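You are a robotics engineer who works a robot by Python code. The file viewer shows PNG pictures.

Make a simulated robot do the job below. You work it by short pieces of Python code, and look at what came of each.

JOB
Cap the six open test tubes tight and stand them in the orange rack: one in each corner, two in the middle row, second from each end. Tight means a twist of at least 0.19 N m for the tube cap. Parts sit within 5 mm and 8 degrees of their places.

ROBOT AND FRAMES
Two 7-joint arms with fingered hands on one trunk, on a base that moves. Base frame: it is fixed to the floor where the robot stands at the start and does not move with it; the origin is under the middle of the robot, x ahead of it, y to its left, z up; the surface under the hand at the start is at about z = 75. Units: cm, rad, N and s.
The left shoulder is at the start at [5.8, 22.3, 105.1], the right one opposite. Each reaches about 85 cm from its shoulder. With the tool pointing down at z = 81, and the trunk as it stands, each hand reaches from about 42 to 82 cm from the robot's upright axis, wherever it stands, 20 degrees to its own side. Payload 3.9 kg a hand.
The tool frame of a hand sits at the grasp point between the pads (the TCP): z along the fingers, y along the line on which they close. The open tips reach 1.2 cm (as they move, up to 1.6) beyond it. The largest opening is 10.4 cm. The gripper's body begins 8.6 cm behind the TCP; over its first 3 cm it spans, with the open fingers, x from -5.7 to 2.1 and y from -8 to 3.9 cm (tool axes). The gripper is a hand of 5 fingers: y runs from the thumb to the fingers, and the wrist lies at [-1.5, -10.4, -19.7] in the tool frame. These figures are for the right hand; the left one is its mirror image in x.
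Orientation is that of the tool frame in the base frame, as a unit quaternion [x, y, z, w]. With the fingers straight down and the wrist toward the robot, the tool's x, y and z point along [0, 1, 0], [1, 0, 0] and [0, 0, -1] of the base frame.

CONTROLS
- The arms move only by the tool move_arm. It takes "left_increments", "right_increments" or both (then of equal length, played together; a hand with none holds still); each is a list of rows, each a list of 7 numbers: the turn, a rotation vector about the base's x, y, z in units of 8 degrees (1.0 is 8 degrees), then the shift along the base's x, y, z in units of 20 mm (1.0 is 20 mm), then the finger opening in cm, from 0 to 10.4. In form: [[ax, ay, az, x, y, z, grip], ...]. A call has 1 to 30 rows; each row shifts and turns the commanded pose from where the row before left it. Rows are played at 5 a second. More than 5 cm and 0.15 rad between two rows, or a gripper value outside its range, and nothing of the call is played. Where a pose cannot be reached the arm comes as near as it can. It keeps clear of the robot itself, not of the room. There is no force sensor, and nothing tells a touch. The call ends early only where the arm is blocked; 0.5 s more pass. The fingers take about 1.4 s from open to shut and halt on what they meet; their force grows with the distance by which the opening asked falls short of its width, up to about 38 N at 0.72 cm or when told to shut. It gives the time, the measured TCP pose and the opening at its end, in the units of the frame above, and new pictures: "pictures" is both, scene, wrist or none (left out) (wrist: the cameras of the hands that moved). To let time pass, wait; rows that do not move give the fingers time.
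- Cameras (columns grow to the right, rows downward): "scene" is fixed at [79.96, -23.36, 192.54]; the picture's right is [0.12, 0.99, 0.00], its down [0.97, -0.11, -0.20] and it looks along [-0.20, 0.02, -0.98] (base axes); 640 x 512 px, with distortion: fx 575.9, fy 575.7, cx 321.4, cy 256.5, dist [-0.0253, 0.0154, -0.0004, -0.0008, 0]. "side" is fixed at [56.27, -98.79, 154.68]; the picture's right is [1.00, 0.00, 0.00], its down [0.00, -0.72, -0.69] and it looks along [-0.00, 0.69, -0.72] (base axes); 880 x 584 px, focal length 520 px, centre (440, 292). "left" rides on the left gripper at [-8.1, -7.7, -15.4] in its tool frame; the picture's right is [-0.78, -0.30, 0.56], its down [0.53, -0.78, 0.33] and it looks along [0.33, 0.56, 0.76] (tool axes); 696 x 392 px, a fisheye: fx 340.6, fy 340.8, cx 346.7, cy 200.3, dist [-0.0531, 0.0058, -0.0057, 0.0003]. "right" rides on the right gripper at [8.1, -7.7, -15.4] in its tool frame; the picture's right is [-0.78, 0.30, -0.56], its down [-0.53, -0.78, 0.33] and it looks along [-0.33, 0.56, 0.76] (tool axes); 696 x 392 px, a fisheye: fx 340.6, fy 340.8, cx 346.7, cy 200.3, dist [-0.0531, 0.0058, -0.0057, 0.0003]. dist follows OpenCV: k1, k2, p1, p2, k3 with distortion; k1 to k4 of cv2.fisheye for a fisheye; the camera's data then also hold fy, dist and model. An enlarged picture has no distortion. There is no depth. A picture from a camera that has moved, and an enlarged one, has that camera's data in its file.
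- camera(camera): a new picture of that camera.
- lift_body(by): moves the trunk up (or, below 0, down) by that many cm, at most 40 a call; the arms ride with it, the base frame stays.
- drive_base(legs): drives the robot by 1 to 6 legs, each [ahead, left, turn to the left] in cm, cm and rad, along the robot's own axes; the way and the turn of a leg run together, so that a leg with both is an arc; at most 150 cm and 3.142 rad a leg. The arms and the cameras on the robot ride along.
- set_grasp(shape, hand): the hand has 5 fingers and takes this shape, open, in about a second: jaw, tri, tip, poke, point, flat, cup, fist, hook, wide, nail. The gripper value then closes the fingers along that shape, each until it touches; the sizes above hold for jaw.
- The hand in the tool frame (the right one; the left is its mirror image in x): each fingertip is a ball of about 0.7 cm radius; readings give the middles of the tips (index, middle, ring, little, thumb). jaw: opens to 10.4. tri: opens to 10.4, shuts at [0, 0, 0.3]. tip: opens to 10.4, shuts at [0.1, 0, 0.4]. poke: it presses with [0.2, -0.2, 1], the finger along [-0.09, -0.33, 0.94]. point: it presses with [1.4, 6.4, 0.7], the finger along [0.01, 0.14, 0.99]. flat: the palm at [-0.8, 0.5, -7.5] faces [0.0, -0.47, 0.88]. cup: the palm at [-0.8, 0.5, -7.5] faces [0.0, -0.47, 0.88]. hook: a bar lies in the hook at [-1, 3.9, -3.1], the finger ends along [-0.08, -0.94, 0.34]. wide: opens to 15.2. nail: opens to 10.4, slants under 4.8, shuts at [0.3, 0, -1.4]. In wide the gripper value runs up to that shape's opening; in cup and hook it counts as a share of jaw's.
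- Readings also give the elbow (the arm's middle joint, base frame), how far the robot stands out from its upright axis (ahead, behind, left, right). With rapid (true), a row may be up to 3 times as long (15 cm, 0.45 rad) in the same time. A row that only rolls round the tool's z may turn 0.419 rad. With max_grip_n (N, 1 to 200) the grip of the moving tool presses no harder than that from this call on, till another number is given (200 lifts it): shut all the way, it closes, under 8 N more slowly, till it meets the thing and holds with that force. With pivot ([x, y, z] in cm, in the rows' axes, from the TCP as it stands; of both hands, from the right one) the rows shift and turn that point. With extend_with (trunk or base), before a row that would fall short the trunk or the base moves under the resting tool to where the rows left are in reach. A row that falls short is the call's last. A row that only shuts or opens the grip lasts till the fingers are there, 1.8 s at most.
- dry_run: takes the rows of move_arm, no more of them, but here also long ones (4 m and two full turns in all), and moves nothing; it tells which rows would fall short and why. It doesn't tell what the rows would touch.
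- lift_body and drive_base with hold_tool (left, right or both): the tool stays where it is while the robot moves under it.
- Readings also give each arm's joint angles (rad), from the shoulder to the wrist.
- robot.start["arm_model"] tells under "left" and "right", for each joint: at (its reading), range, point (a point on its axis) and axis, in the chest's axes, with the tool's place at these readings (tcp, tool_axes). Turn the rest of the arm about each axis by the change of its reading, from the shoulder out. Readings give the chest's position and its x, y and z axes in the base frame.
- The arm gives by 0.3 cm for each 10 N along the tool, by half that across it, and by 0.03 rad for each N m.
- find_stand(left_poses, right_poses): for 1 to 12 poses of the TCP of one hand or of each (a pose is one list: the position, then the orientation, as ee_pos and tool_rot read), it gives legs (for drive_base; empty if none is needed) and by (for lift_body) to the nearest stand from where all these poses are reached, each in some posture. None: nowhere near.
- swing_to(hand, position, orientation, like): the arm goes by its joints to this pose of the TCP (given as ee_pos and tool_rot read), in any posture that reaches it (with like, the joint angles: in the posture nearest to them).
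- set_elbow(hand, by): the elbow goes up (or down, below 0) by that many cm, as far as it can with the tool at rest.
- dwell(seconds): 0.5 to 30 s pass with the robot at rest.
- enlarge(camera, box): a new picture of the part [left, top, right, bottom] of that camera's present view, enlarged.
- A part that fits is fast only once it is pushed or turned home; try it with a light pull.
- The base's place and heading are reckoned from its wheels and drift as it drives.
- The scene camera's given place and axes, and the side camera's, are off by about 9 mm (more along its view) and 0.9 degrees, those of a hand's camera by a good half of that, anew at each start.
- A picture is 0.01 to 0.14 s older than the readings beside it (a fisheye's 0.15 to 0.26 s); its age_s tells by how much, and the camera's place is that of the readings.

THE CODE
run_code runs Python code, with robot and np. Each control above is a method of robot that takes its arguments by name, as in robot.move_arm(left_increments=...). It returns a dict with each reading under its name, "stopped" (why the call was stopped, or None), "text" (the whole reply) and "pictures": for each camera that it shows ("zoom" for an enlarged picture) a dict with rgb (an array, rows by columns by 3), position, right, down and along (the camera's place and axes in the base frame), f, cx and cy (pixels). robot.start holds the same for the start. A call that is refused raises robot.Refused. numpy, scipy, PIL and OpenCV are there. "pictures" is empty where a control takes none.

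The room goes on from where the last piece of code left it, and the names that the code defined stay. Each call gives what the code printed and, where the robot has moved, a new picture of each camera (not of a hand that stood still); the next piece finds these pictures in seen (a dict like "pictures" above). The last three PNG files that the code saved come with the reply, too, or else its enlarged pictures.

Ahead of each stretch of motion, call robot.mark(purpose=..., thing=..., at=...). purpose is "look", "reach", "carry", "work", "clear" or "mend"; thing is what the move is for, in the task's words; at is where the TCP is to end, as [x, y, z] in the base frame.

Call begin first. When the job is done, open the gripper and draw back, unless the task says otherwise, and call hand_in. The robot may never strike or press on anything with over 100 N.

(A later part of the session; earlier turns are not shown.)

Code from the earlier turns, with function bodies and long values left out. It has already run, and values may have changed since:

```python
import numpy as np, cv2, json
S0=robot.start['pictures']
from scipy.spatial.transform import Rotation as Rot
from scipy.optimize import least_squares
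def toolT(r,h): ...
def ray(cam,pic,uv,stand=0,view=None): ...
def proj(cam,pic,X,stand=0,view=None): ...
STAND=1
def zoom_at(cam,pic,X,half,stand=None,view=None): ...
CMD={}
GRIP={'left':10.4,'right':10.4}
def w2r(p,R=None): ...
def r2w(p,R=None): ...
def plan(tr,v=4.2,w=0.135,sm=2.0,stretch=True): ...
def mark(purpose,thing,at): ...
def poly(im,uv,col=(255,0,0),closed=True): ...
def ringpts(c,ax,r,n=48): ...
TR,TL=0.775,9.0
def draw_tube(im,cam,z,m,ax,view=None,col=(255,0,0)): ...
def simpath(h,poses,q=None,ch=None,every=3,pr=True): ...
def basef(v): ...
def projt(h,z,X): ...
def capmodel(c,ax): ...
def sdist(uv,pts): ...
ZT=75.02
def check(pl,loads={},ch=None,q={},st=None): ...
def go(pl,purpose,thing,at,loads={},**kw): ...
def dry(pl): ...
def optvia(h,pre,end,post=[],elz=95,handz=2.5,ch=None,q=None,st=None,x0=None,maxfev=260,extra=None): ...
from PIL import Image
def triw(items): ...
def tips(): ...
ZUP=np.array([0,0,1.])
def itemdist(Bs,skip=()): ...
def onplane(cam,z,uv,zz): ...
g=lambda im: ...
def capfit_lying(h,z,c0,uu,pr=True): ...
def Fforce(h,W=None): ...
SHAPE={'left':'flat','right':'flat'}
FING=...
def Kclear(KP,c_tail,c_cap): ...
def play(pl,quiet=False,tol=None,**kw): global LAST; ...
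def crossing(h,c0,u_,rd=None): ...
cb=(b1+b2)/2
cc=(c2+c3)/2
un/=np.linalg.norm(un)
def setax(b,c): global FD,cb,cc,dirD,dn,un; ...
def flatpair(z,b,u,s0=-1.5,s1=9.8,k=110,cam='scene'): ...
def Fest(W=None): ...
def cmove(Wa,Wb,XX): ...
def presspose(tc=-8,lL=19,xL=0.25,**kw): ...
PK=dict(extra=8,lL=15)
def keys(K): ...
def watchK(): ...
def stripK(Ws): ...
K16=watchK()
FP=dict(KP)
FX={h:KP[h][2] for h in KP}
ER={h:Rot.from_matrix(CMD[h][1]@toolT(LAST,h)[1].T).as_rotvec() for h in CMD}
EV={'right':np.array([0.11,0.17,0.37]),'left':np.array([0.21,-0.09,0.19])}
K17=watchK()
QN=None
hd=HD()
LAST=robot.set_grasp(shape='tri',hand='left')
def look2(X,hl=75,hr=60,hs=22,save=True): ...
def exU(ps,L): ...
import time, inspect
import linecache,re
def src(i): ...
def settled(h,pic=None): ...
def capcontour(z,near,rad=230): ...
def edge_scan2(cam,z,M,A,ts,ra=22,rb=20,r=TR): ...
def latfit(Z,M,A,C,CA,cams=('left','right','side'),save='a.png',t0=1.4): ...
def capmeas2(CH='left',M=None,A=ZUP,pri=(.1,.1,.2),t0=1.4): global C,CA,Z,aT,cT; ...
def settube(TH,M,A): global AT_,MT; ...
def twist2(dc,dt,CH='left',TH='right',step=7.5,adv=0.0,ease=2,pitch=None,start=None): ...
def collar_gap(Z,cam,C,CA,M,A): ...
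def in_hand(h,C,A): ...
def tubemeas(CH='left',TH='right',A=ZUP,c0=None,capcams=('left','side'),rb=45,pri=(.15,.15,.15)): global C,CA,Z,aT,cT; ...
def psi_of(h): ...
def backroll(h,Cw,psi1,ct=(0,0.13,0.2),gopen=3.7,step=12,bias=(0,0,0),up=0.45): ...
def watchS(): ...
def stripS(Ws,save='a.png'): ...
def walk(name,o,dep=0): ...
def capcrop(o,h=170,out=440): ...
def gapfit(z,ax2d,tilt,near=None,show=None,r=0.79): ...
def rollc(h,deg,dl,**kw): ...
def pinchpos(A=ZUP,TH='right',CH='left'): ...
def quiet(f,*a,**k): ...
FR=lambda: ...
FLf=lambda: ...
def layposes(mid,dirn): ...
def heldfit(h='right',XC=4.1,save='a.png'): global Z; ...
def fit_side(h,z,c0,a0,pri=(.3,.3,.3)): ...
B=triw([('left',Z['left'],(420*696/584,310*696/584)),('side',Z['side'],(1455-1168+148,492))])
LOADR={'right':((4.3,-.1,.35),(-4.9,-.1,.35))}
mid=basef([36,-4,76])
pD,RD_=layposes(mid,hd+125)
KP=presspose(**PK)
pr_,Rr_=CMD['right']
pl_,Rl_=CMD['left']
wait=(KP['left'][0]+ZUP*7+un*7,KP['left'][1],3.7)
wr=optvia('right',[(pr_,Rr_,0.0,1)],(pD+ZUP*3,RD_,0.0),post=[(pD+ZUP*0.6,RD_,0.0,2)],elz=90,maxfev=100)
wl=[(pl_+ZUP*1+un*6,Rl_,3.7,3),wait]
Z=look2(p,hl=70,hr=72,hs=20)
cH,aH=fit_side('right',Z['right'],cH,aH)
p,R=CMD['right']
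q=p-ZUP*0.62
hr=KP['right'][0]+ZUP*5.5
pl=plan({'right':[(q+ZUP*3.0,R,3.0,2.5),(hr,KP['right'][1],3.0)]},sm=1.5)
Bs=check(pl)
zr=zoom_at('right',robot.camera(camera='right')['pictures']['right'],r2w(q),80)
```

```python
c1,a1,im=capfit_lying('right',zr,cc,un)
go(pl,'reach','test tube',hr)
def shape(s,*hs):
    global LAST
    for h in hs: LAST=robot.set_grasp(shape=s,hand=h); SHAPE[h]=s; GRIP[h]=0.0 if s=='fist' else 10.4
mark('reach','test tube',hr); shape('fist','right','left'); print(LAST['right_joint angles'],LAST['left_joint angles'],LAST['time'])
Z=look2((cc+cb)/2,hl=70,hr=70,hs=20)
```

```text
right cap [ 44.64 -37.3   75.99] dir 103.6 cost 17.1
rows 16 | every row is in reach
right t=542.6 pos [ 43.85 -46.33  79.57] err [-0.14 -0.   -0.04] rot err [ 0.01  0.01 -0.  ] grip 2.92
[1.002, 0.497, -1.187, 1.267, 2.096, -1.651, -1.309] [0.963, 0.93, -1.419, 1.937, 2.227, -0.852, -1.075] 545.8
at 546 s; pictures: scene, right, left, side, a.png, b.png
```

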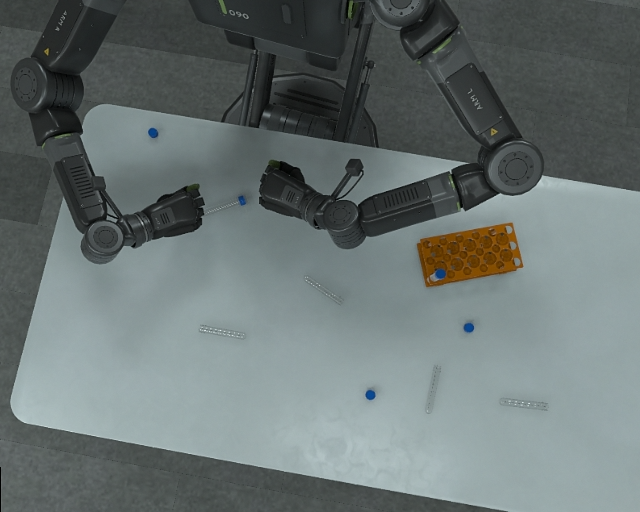

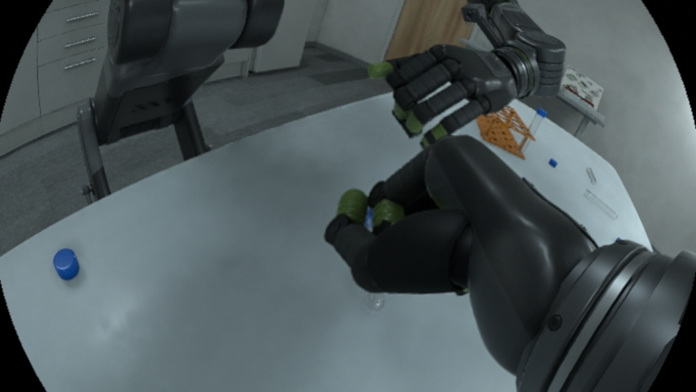

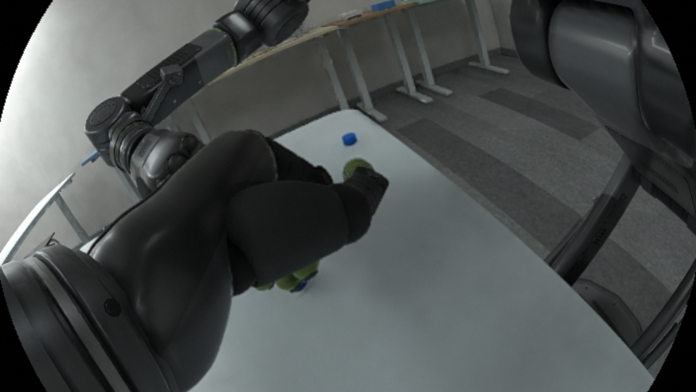

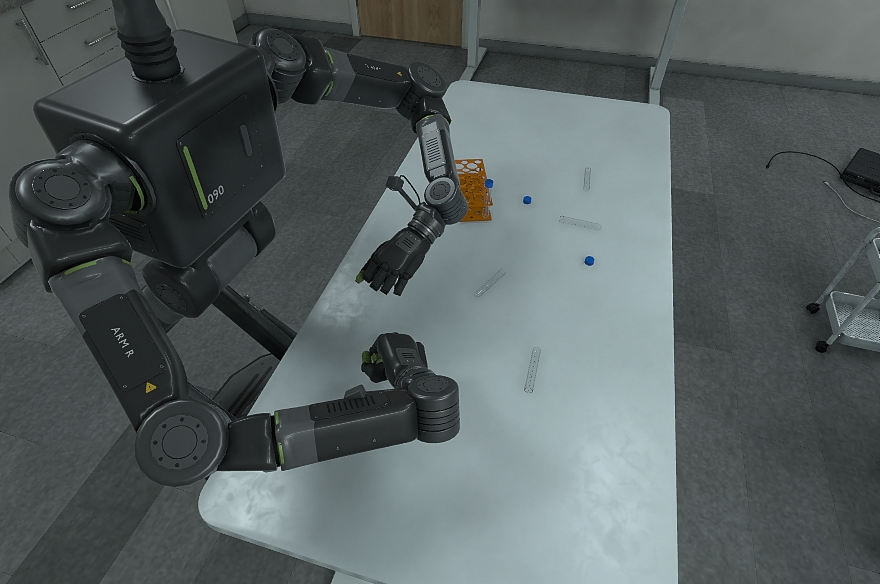

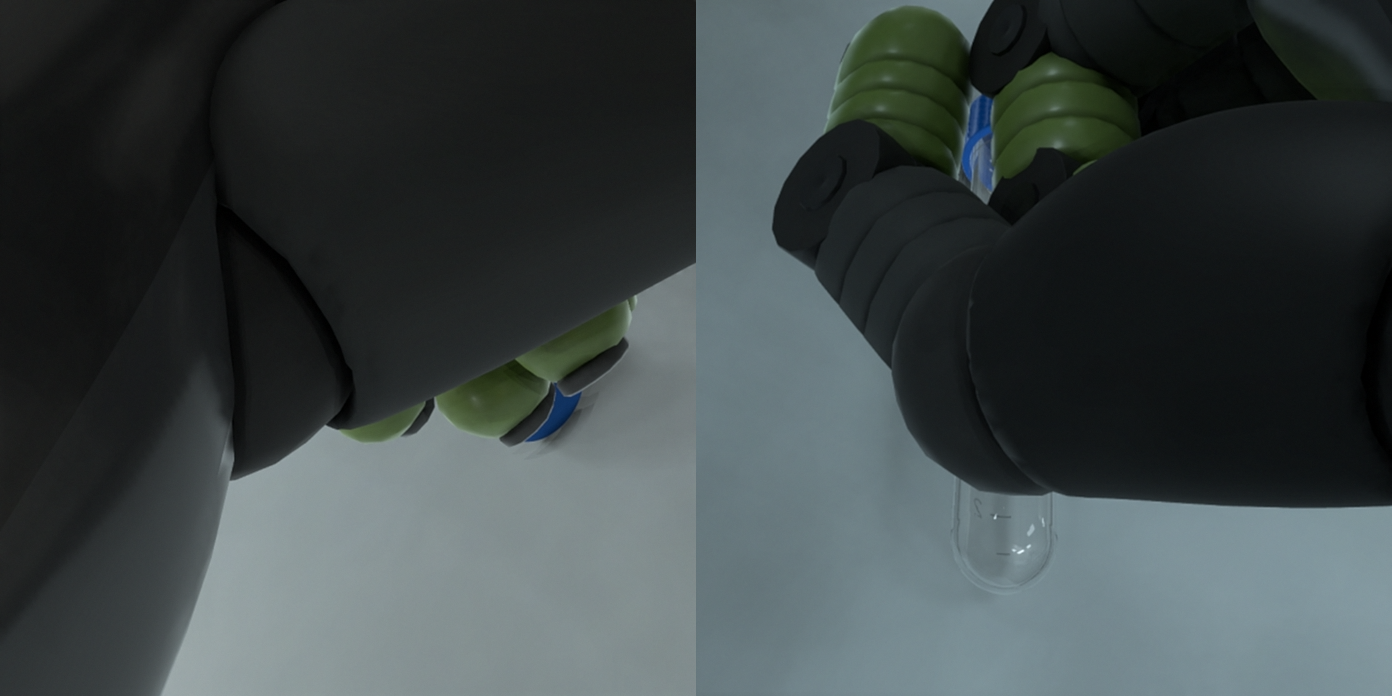

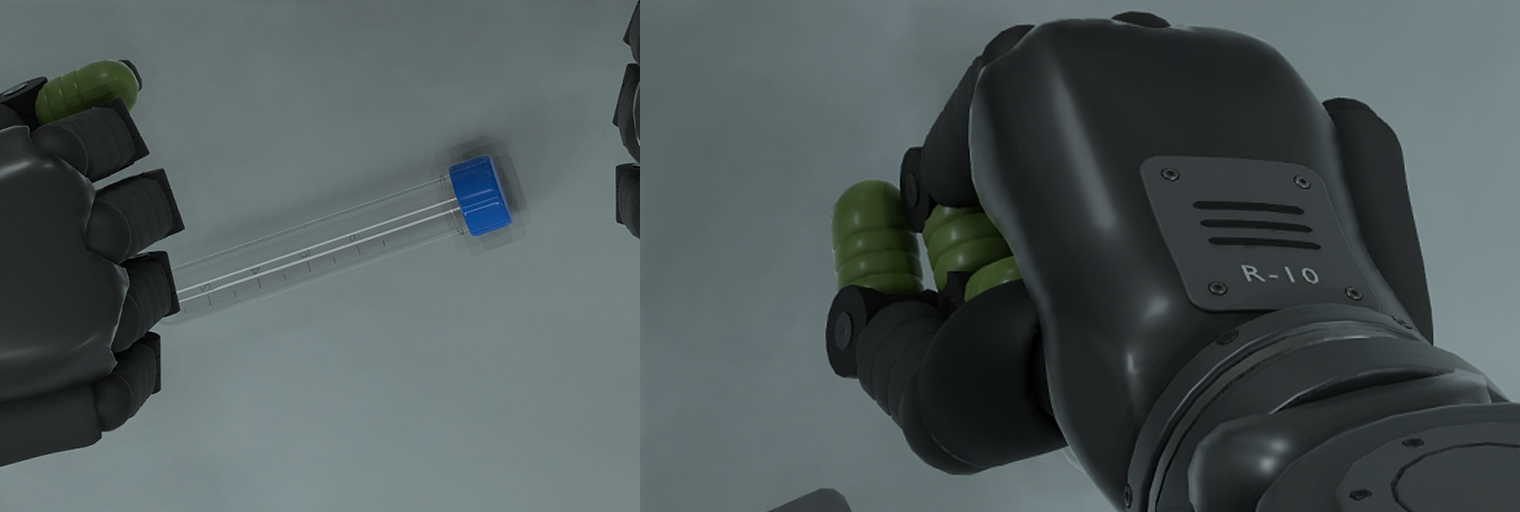

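```python
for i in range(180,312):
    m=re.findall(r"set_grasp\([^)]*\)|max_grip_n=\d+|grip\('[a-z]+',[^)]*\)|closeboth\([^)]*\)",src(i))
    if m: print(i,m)
cS,aS,im=capfit_lying('scene',Z['scene'],c1,a1)
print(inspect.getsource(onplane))
o,d=ray('right',Z['right'],(307,541),STAND); bR=o+d*(ZT+0.775-o[2])/d[2]; print('tail by right cam',bR,np.linalg.norm(bR-c1),np.linalg.norm(bR-cS))
u3=(cS-bR)/np.linalg.norm(cS-bR); zs=zoom_at('scene',S0['scene'],(bR+cS)/2,34)
Image.fromarray(np.vstack([flatpair(zs,bR,u3),flatpair(Z['right'],bR,u3,cam='right')])).save('a.png')
print(LAST['right_fingertips'],K16['rd']['right_fingertips']); print(LAST['left_fingertips'],K16['rd']['left_fingertips'])
```

```text
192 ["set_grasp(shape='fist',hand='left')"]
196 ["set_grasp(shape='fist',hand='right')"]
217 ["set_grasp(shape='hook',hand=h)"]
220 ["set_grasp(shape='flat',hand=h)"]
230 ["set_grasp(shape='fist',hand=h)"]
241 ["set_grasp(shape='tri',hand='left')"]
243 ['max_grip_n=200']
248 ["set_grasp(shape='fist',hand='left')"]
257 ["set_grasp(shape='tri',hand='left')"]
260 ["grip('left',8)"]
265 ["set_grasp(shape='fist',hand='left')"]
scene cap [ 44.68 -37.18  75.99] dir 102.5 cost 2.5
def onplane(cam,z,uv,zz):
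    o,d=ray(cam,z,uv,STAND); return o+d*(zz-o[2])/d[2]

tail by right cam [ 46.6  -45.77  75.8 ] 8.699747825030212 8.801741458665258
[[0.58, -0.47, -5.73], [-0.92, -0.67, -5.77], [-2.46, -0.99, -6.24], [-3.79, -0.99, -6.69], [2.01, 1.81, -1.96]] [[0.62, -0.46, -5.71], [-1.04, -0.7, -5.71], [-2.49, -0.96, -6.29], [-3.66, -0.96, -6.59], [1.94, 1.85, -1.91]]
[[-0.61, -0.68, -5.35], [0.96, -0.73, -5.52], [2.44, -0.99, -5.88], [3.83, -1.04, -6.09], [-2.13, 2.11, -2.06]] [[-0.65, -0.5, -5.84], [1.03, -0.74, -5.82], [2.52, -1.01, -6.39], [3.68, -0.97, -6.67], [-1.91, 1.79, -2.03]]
at 546 s; pictures: a.png
```

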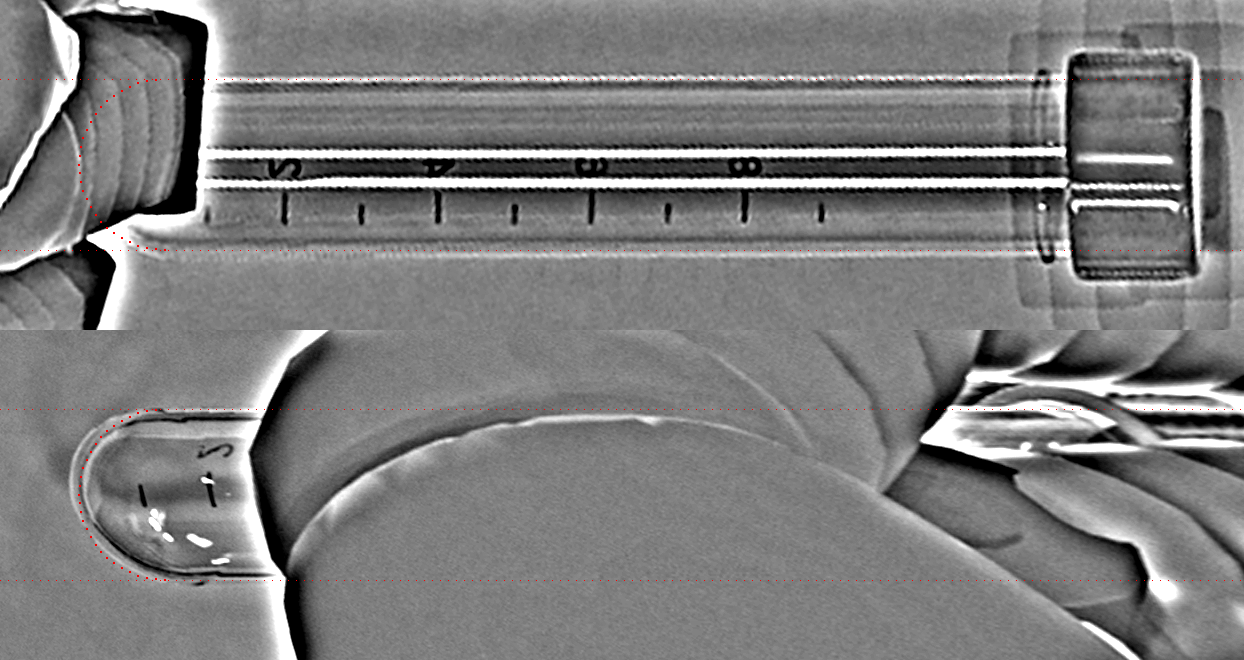

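```python
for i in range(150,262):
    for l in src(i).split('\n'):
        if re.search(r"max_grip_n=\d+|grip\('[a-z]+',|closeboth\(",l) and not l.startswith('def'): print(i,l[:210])
setax(bR,(cS*2+c1)/3); KP=presspose(**PK); print(Kclear(KP,cb,cc))
pl=plan({'left':[(KP['left'][0]+ZUP*3.0+un*1.5,KP['left'][1],0.0,4),(KP['left'][0]+ZUP*0.9,KP['left'][1],0.0,3)],'right':[(KP['right'][0]+ZUP*1.1,KP['right'][1],0.0,7)]},sm=1.5); Bs=check(pl); itemdist(Bs); d_=dry(pl)
```

```text
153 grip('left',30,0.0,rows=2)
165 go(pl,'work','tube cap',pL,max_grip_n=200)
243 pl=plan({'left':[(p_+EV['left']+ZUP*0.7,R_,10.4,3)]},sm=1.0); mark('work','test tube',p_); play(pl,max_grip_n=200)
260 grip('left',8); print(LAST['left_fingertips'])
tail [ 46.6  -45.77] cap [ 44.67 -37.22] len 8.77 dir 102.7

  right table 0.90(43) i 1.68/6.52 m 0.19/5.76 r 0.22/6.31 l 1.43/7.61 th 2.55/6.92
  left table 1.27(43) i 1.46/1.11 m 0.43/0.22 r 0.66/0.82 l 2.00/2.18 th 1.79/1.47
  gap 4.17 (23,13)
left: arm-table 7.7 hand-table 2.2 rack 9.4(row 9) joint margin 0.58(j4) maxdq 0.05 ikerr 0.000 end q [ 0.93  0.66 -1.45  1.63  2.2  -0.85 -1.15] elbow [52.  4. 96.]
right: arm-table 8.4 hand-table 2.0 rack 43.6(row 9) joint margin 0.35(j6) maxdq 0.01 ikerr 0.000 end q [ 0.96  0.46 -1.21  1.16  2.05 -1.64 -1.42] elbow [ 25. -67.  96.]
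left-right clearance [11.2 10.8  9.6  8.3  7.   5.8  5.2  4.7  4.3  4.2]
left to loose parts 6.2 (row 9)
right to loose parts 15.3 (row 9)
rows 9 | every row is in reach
at 546 s; pictures: scene, side
```

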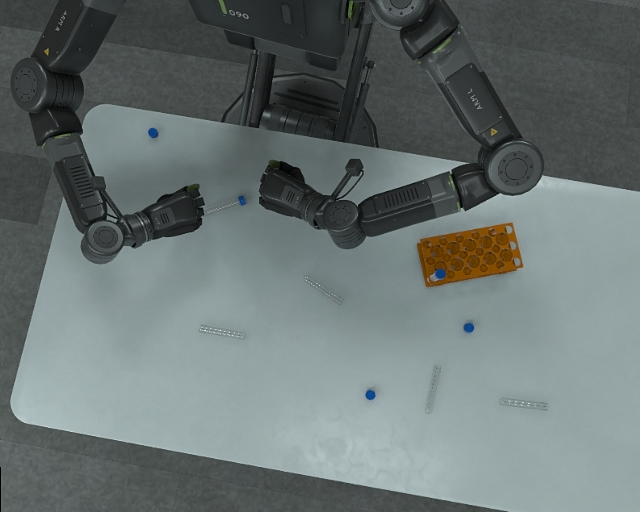

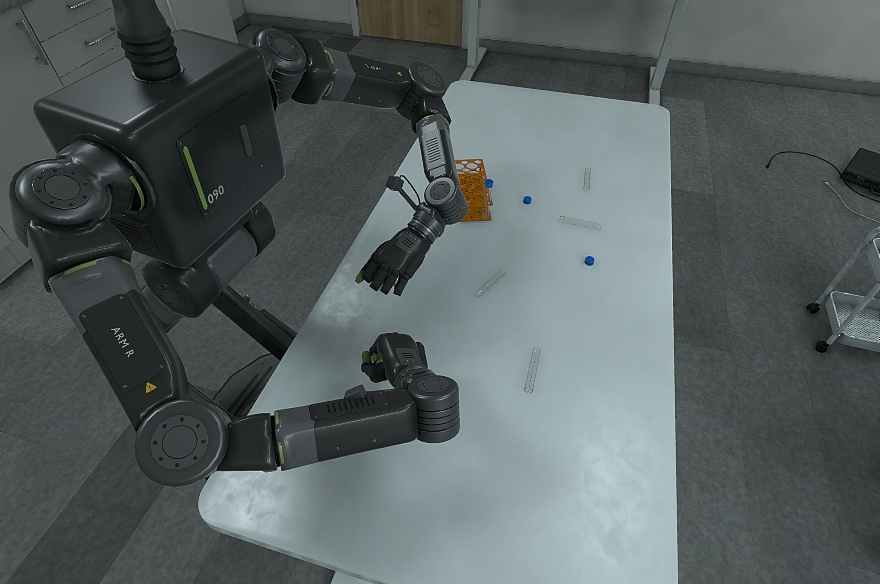

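```python
go(pl,'reach','tube cap',KP['left'][0]+ZUP*0.9)
KA0=watchK(); u3=(cc-cb)/np.linalg.norm(cc-cb); zs=zoom_at('scene',S0['scene'],(cb+cc)/2,34)
def drawfist(h,W,pR=None):
    p,R=settled(h) if pR is None else pR; ims=[]; sg=np.array([1 if h=='right' else -1,1,1])
    for cam,hh in(('scene',14),('side',16)):
        z=zoom_at(cam,S0[cam],p+R@(np.array([-1.0,1.5,-3.8])*sg),hh); im=g(z['rgb']).copy()
        for k in FING:
            pip=np.array(FING[k][1])*sg
            for sx in(-0.72,0.72): poly(im,proj(cam,z,ringpts(p+R@(pip+[sx,0,0]),R[:,0],0.8),STAND),(255,255,0))
        draw_tube(im,cam,z,cb+u3*TL,u3); ims.append(im[:512])
    return np.hstack(ims)
Image.fromarray(np.vstack([drawfist('right',KA0),drawfist('left',KA0)])).save('a.png')
Image.fromarray(np.vstack([flatpair(zs,cb,u3),flatpair(zoom_at('side',S0['side'],(cb+cc)/2,26),cb,u3,cam='side')])).save('b.png')
for h in CMD:
    p,R=w2r(*settled(h)); print(h,'EV',CMD[h][0]-p,'reading',CMD[h][0]-toolT(LAST,h)[0],Rot.from_matrix(CMD[h][1]@R.T).as_rotvec()*1000)
print(LAST['left_fingertips'])
```

```text
rows 9 | every row is in reach
left t=548.1 pos [ 43.2  -36.11  75.54] err [ 0.1  -0.13  0.07] rot err [ 0. -0.  0.] grip 9.61
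right t=548.1 pos [ 43.36 -46.11  75.1 ] err [-0.24  0.07 -0.11] rot err [ 0.    0.01 -0.  ] grip 9.62
left EV [-0.01 -0.1  -0.07] reading [-0.1   0.13 -0.07] [-1.55  1.63 -6.57]
right EV [0.15 0.05 0.14] reading [ 0.24 -0.07  0.11] [-2.37 -9.13  2.84]
[[-0.55, -0.44, -5.76], [0.99, -0.71, -5.67], [2.46, -1.02, -6.2], [3.68, -1.04, -6.6], [-2.01, 1.87, -1.98]]
at 548 s; pictures: scene, right, left, side, a.png, b.png
```

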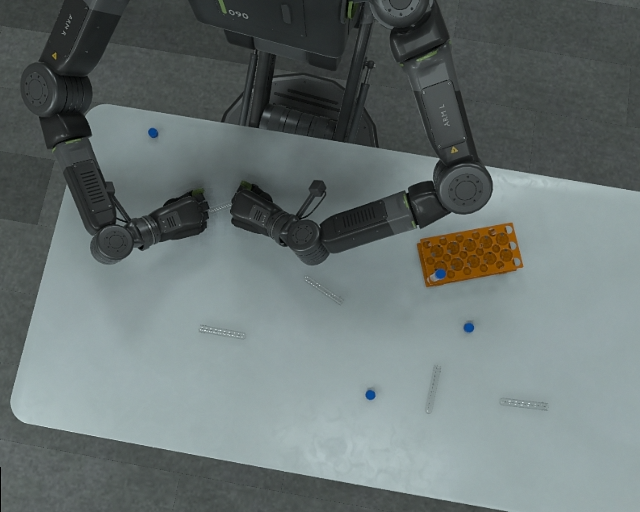

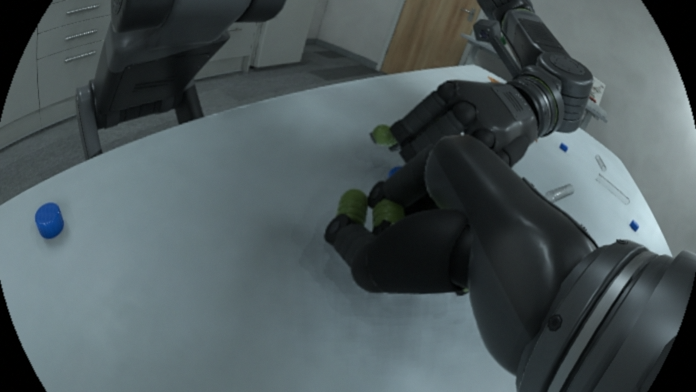

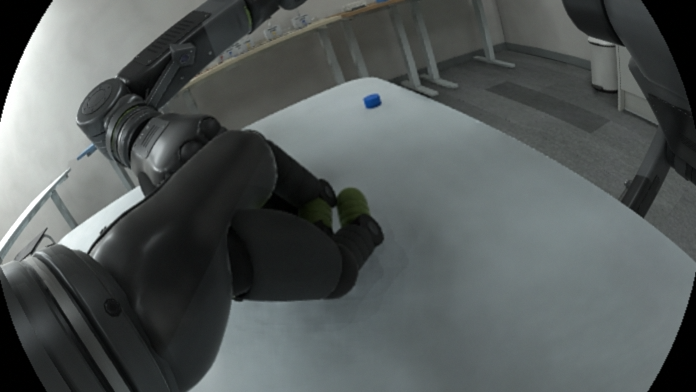

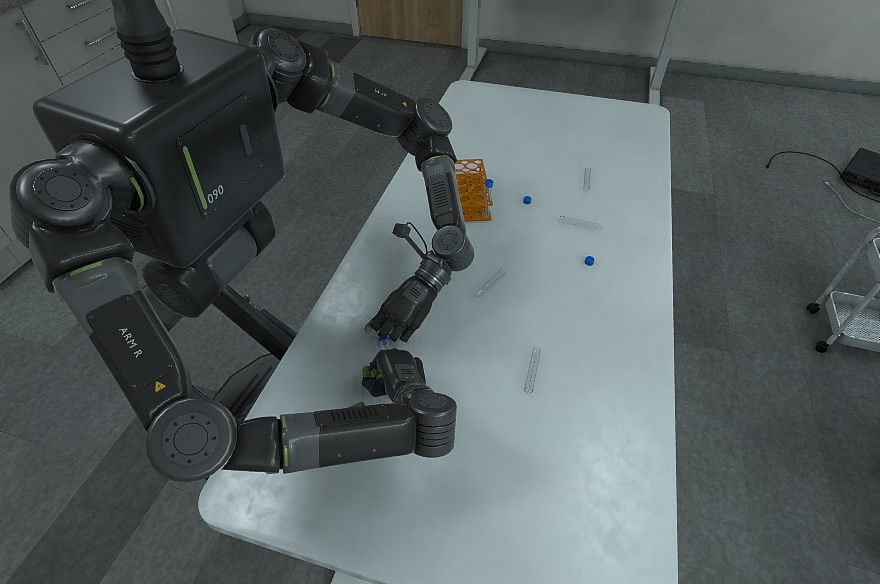

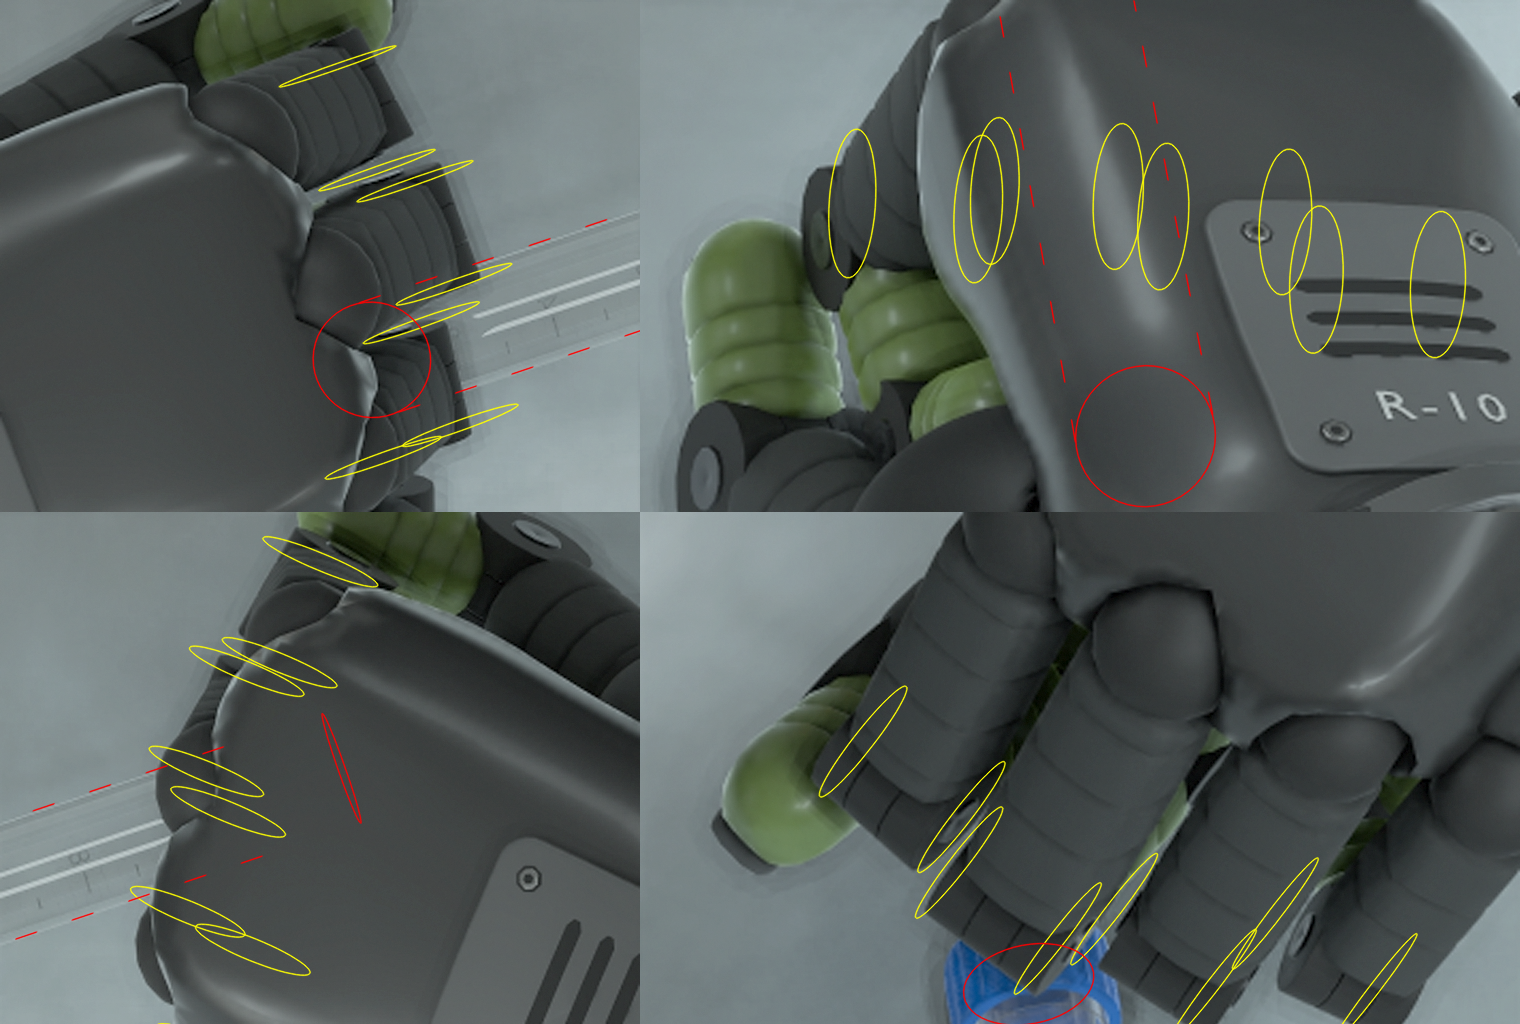

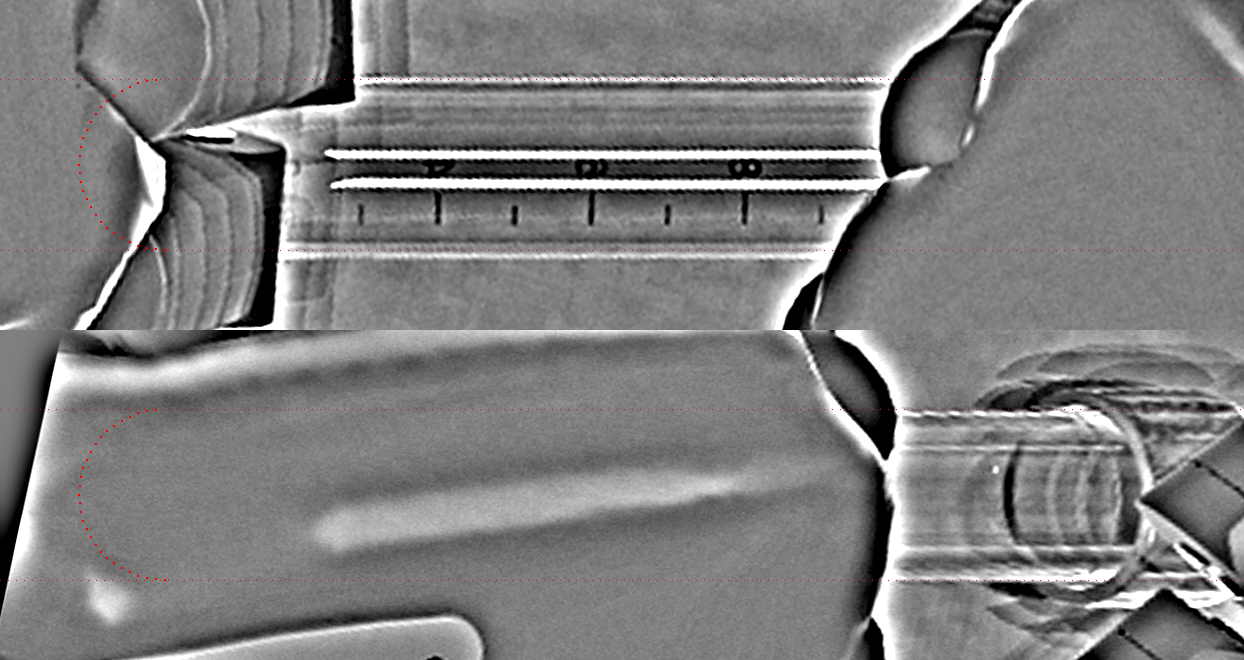

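```python
def overlay(h,W,cam,cb_=None,u_3=None,half=(150,120)):
    p,R=r2w(*toolT(W['rd'],h)); sg=np.array([1 if h=='right' else -1,1,1]); z=W[cam]; im=cv2.resize(g(z['rgb']),None,fx=2,fy=2,interpolation=cv2.INTER_CUBIC)
    for k in FING:
        pip=np.array(FING[k][1])*sg
        for sx in(-0.72,0.72): poly(im,proj(cam,z,ringpts(p+R@(pip+[sx,0,0]),R[:,0],0.8),STAND)*2+0.5,(255,255,0))
    u=(proj(cam,z,p+R@(np.array([-1.0,2.5,-3.2])*sg),STAND)[0]*2).astype(int); Pd=cv2.copyMakeBorder(im,300,300,300,300,cv2.BORDER_CONSTANT); return Pd[u[1]+50:u[1]+550,u[0]:u[0]+600]
Image.fromarray(np.vstack([np.hstack([overlay('right',W_,cam) for W_ in(K16,K17,KA0)]) for cam in('scene','side')])).save('a.png')
Image.fromarray(np.vstack([np.hstack([overlay('left',W_,cam) for W_ in(K16,K17,KA0)]) for cam in('scene','side')])).save('b.png')
print(FING)
```

```text
{'index': ((1.2, 2.75, -8.2), (0.78, 2.5, -3.48), (0.58, -0.02, -4.4), (0.48, -0.6, -5.83), 0.73), 'mid': ((-0.95, 3.2, -8.0), (-0.97, 2.8, -3.17), (-1.0, -0.05, -4.22), (-1.01, -0.72, -5.8), 0.76), 'ring': ((-3.0, 2.75, -8.4), (-2.72, 2.44, -3.72), (-2.56, -0.29, -4.75), (-2.5, -0.93, -6.3), 0.73), 'little': ((-4.8, 1.8, -8.6), (-4.2, 1.6, -4.45), (-3.87, -0.39, -5.28), (-3.66, -0.96, -6.65), 0.65)}
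at 548 s; pictures: a.png, b.png
```

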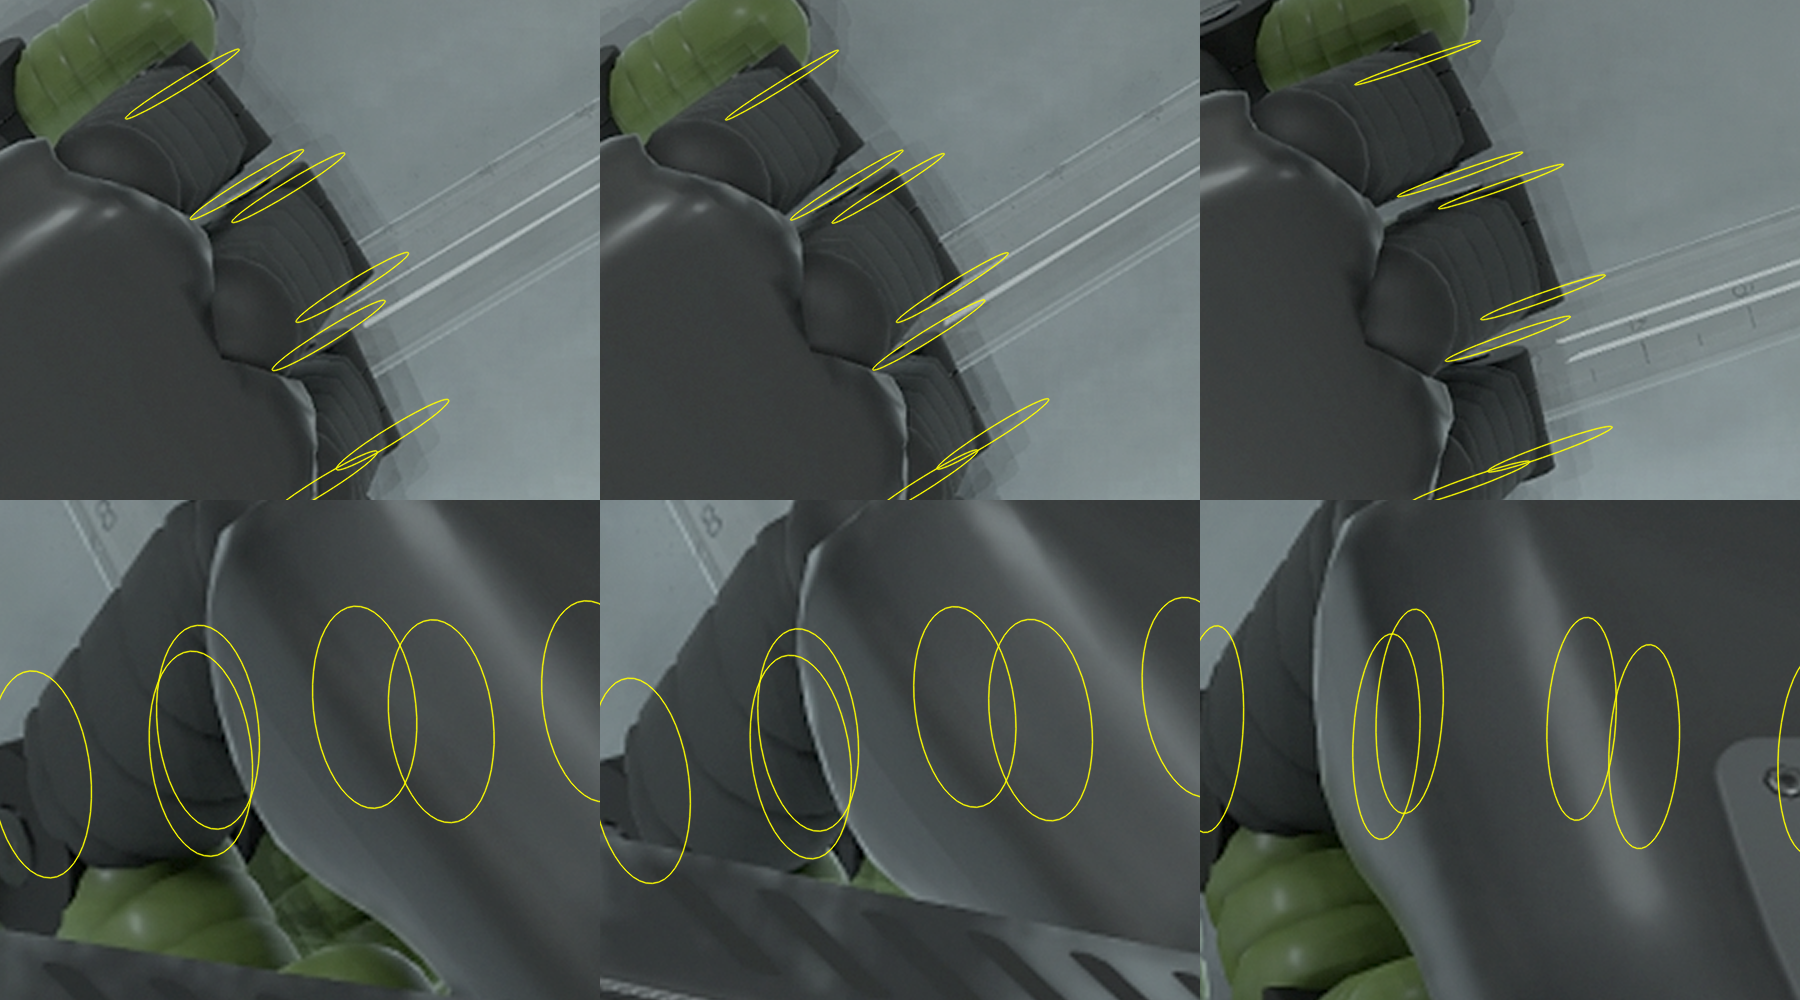

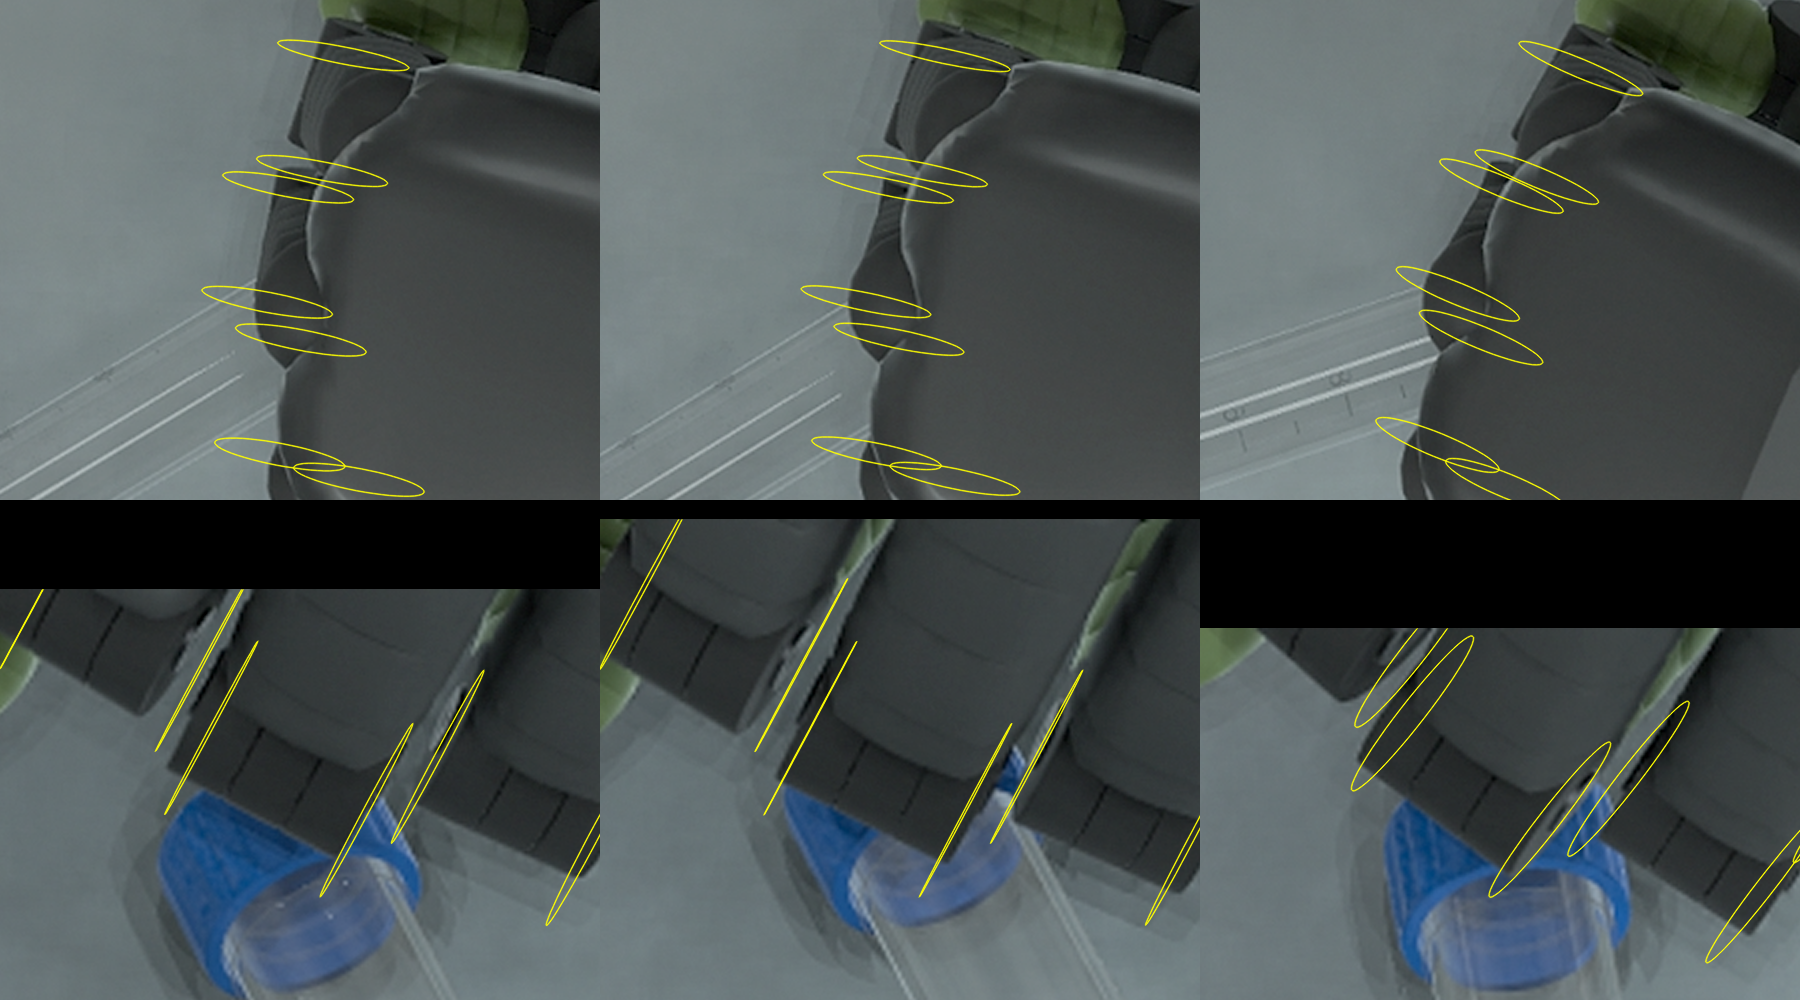

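```python
print({h:(K16['cmd'][h][0]-toolT(K16['rd'],h)[0]).round(2) for h in CMD})
def pressprep():
    global KP,FP,FX,QN,EV,ER
    KP=presspose(**PK); FP=dict(KP); FX={h:KP[h][2] for h in KP}; QN={h:simpath(h,[(KP[h][0],KP[h][1],0)],pr=False)[-1][0] for h in KP}; EV={}; ER={}
    for h in CMD:
        p,R=w2r(*settled(h)); p2,R2=toolT(LAST,h); EV[h]=CMD[h][0]-(p+p2)/2; ER[h]=(Rot.from_matrix(CMD[h][1]@R.T).as_rotvec()+Rot.from_matrix(CMD[h][1]@R2.T).as_rotvec())/2
    print(EV,ER)
pressprep()
Nr,Nl=34,34
def presskeys(Nr,Nl,last=15):
    return keys([((0,0,0.5),(0,0,0.6,0)),((0,0,0.15),(0,0,0.35,0)),((4,0,0),(0,0,0.2,0)),((13,1,0),(1,0,0,0)),((23,2,0),(11,1,0,0.03)),((30,3,0),(22,2,0,0.1)),((Nr,4,0),(31,4,0,0.2)),((Nr,5,0),(Nl,7,0,0.3)),((Nr,6,0),(Nl,11,0,0.3)),((Nr,7,0),(Nl,last,0,0.3))])
pl=presskeys(Nr,Nl)
for h in pl: print(h,(pl[h][-1][0]-FP[h][0]).round(2),(K17['cmd'][h][0]-K16['cmd'][h][0]).round(2),(pl[h][-1][0]-CMD[h][0]).round(2))
go(pl,'work','tube cap',FP['left'][0])
KA1=watchK(); stripK([KA0,KA1]); cmove(KA0,KA1,FX)
for h in FP: print(Fforce(h))
x=Fest(); print(crossing('left',cb,un),LAST['right_fingertips'],LAST['chest axes'][0])
```

```text
{'left': array([ 0.19, -0.04,  0.21]), 'right': array([0.21, 0.01, 0.34])}
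{'left': array([-0.05,  0.01, -0.07]), 'right': array([ 0.2 , -0.01,  0.13])} {'left': array([-0.  ,  0.  , -0.01]), 'right': array([-0.  , -0.01,  0.  ])}
left [-1.11  0.01 -1.92] [-1.16 -0.33 -2.57] [-1.11  0.01 -2.82]
right [ 0.07 -0.09 -1.51] [-0.13  0.16 -2.15] [ 0.07 -0.09 -2.61]
rows 10 | every row is in reach
left t=550.6 pos [ 42.21 -36.14  74.54] err [ 0.22 -0.17  1.89] rot err [-0.03 -0.02  0.01] grip 9.61
right t=550.6 pos [ 43.53 -46.13  74.14] err [-0.15  0.14  1.54] rot err [ 0.02 -0.03  0.  ] grip 9.62
right tcp [ 0.04  0.07 -1.01] corr [-0.13  0.09 -0.05] contact fwd 0.06 ax 0.07 up -0.99 | d(err) [-0.03  0.16  1.61] along FD 0.01
left tcp [-0.8  -0.22 -0.86] corr [ 0.19 -0.19  0.14] contact fwd 0.88 ax -0.06 up -0.85 | d(err) [ 0.31 -0.23  1.96] along FD -0.25
right N 37 push 12 axial 2 | give [0.05 0.13 1.67] [ 21. -36.   3.] resid [ 0.5 -0.5 -0.7 -0.1 -1.   0.8] | real-plan [-0.07  0.05  0.03] [ 2.  3. -1.]
left N 37 push 0 axial 7 | give [ 0.17 -0.15  1.82] [-31. -20.   5.] resid [ 0.3 -0.2 -0.7 -0.7 -1.  -0.3] | real-plan [-0.89 -0.16 -0.03] [  2.  -8. -14.]
tail N 34 push 5.3 ax 1 | cap N 35 push 3.6 ax 5 | twist 0.075 chi2 5.0
along tube 9.56 along link -0.83 dist 2.02 slope -7.4 [[0.58, -0.47, -5.73], [-1.01, -0.82, -5.92], [-2.46, -0.99, -6.24], [-3.79, -0.99, -6.69], [2.01, 1.81, -1.96]] [0.9211, -0.3845, -0.0608]
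at 551 s; pictures: scene, right, left, side, a.png
```

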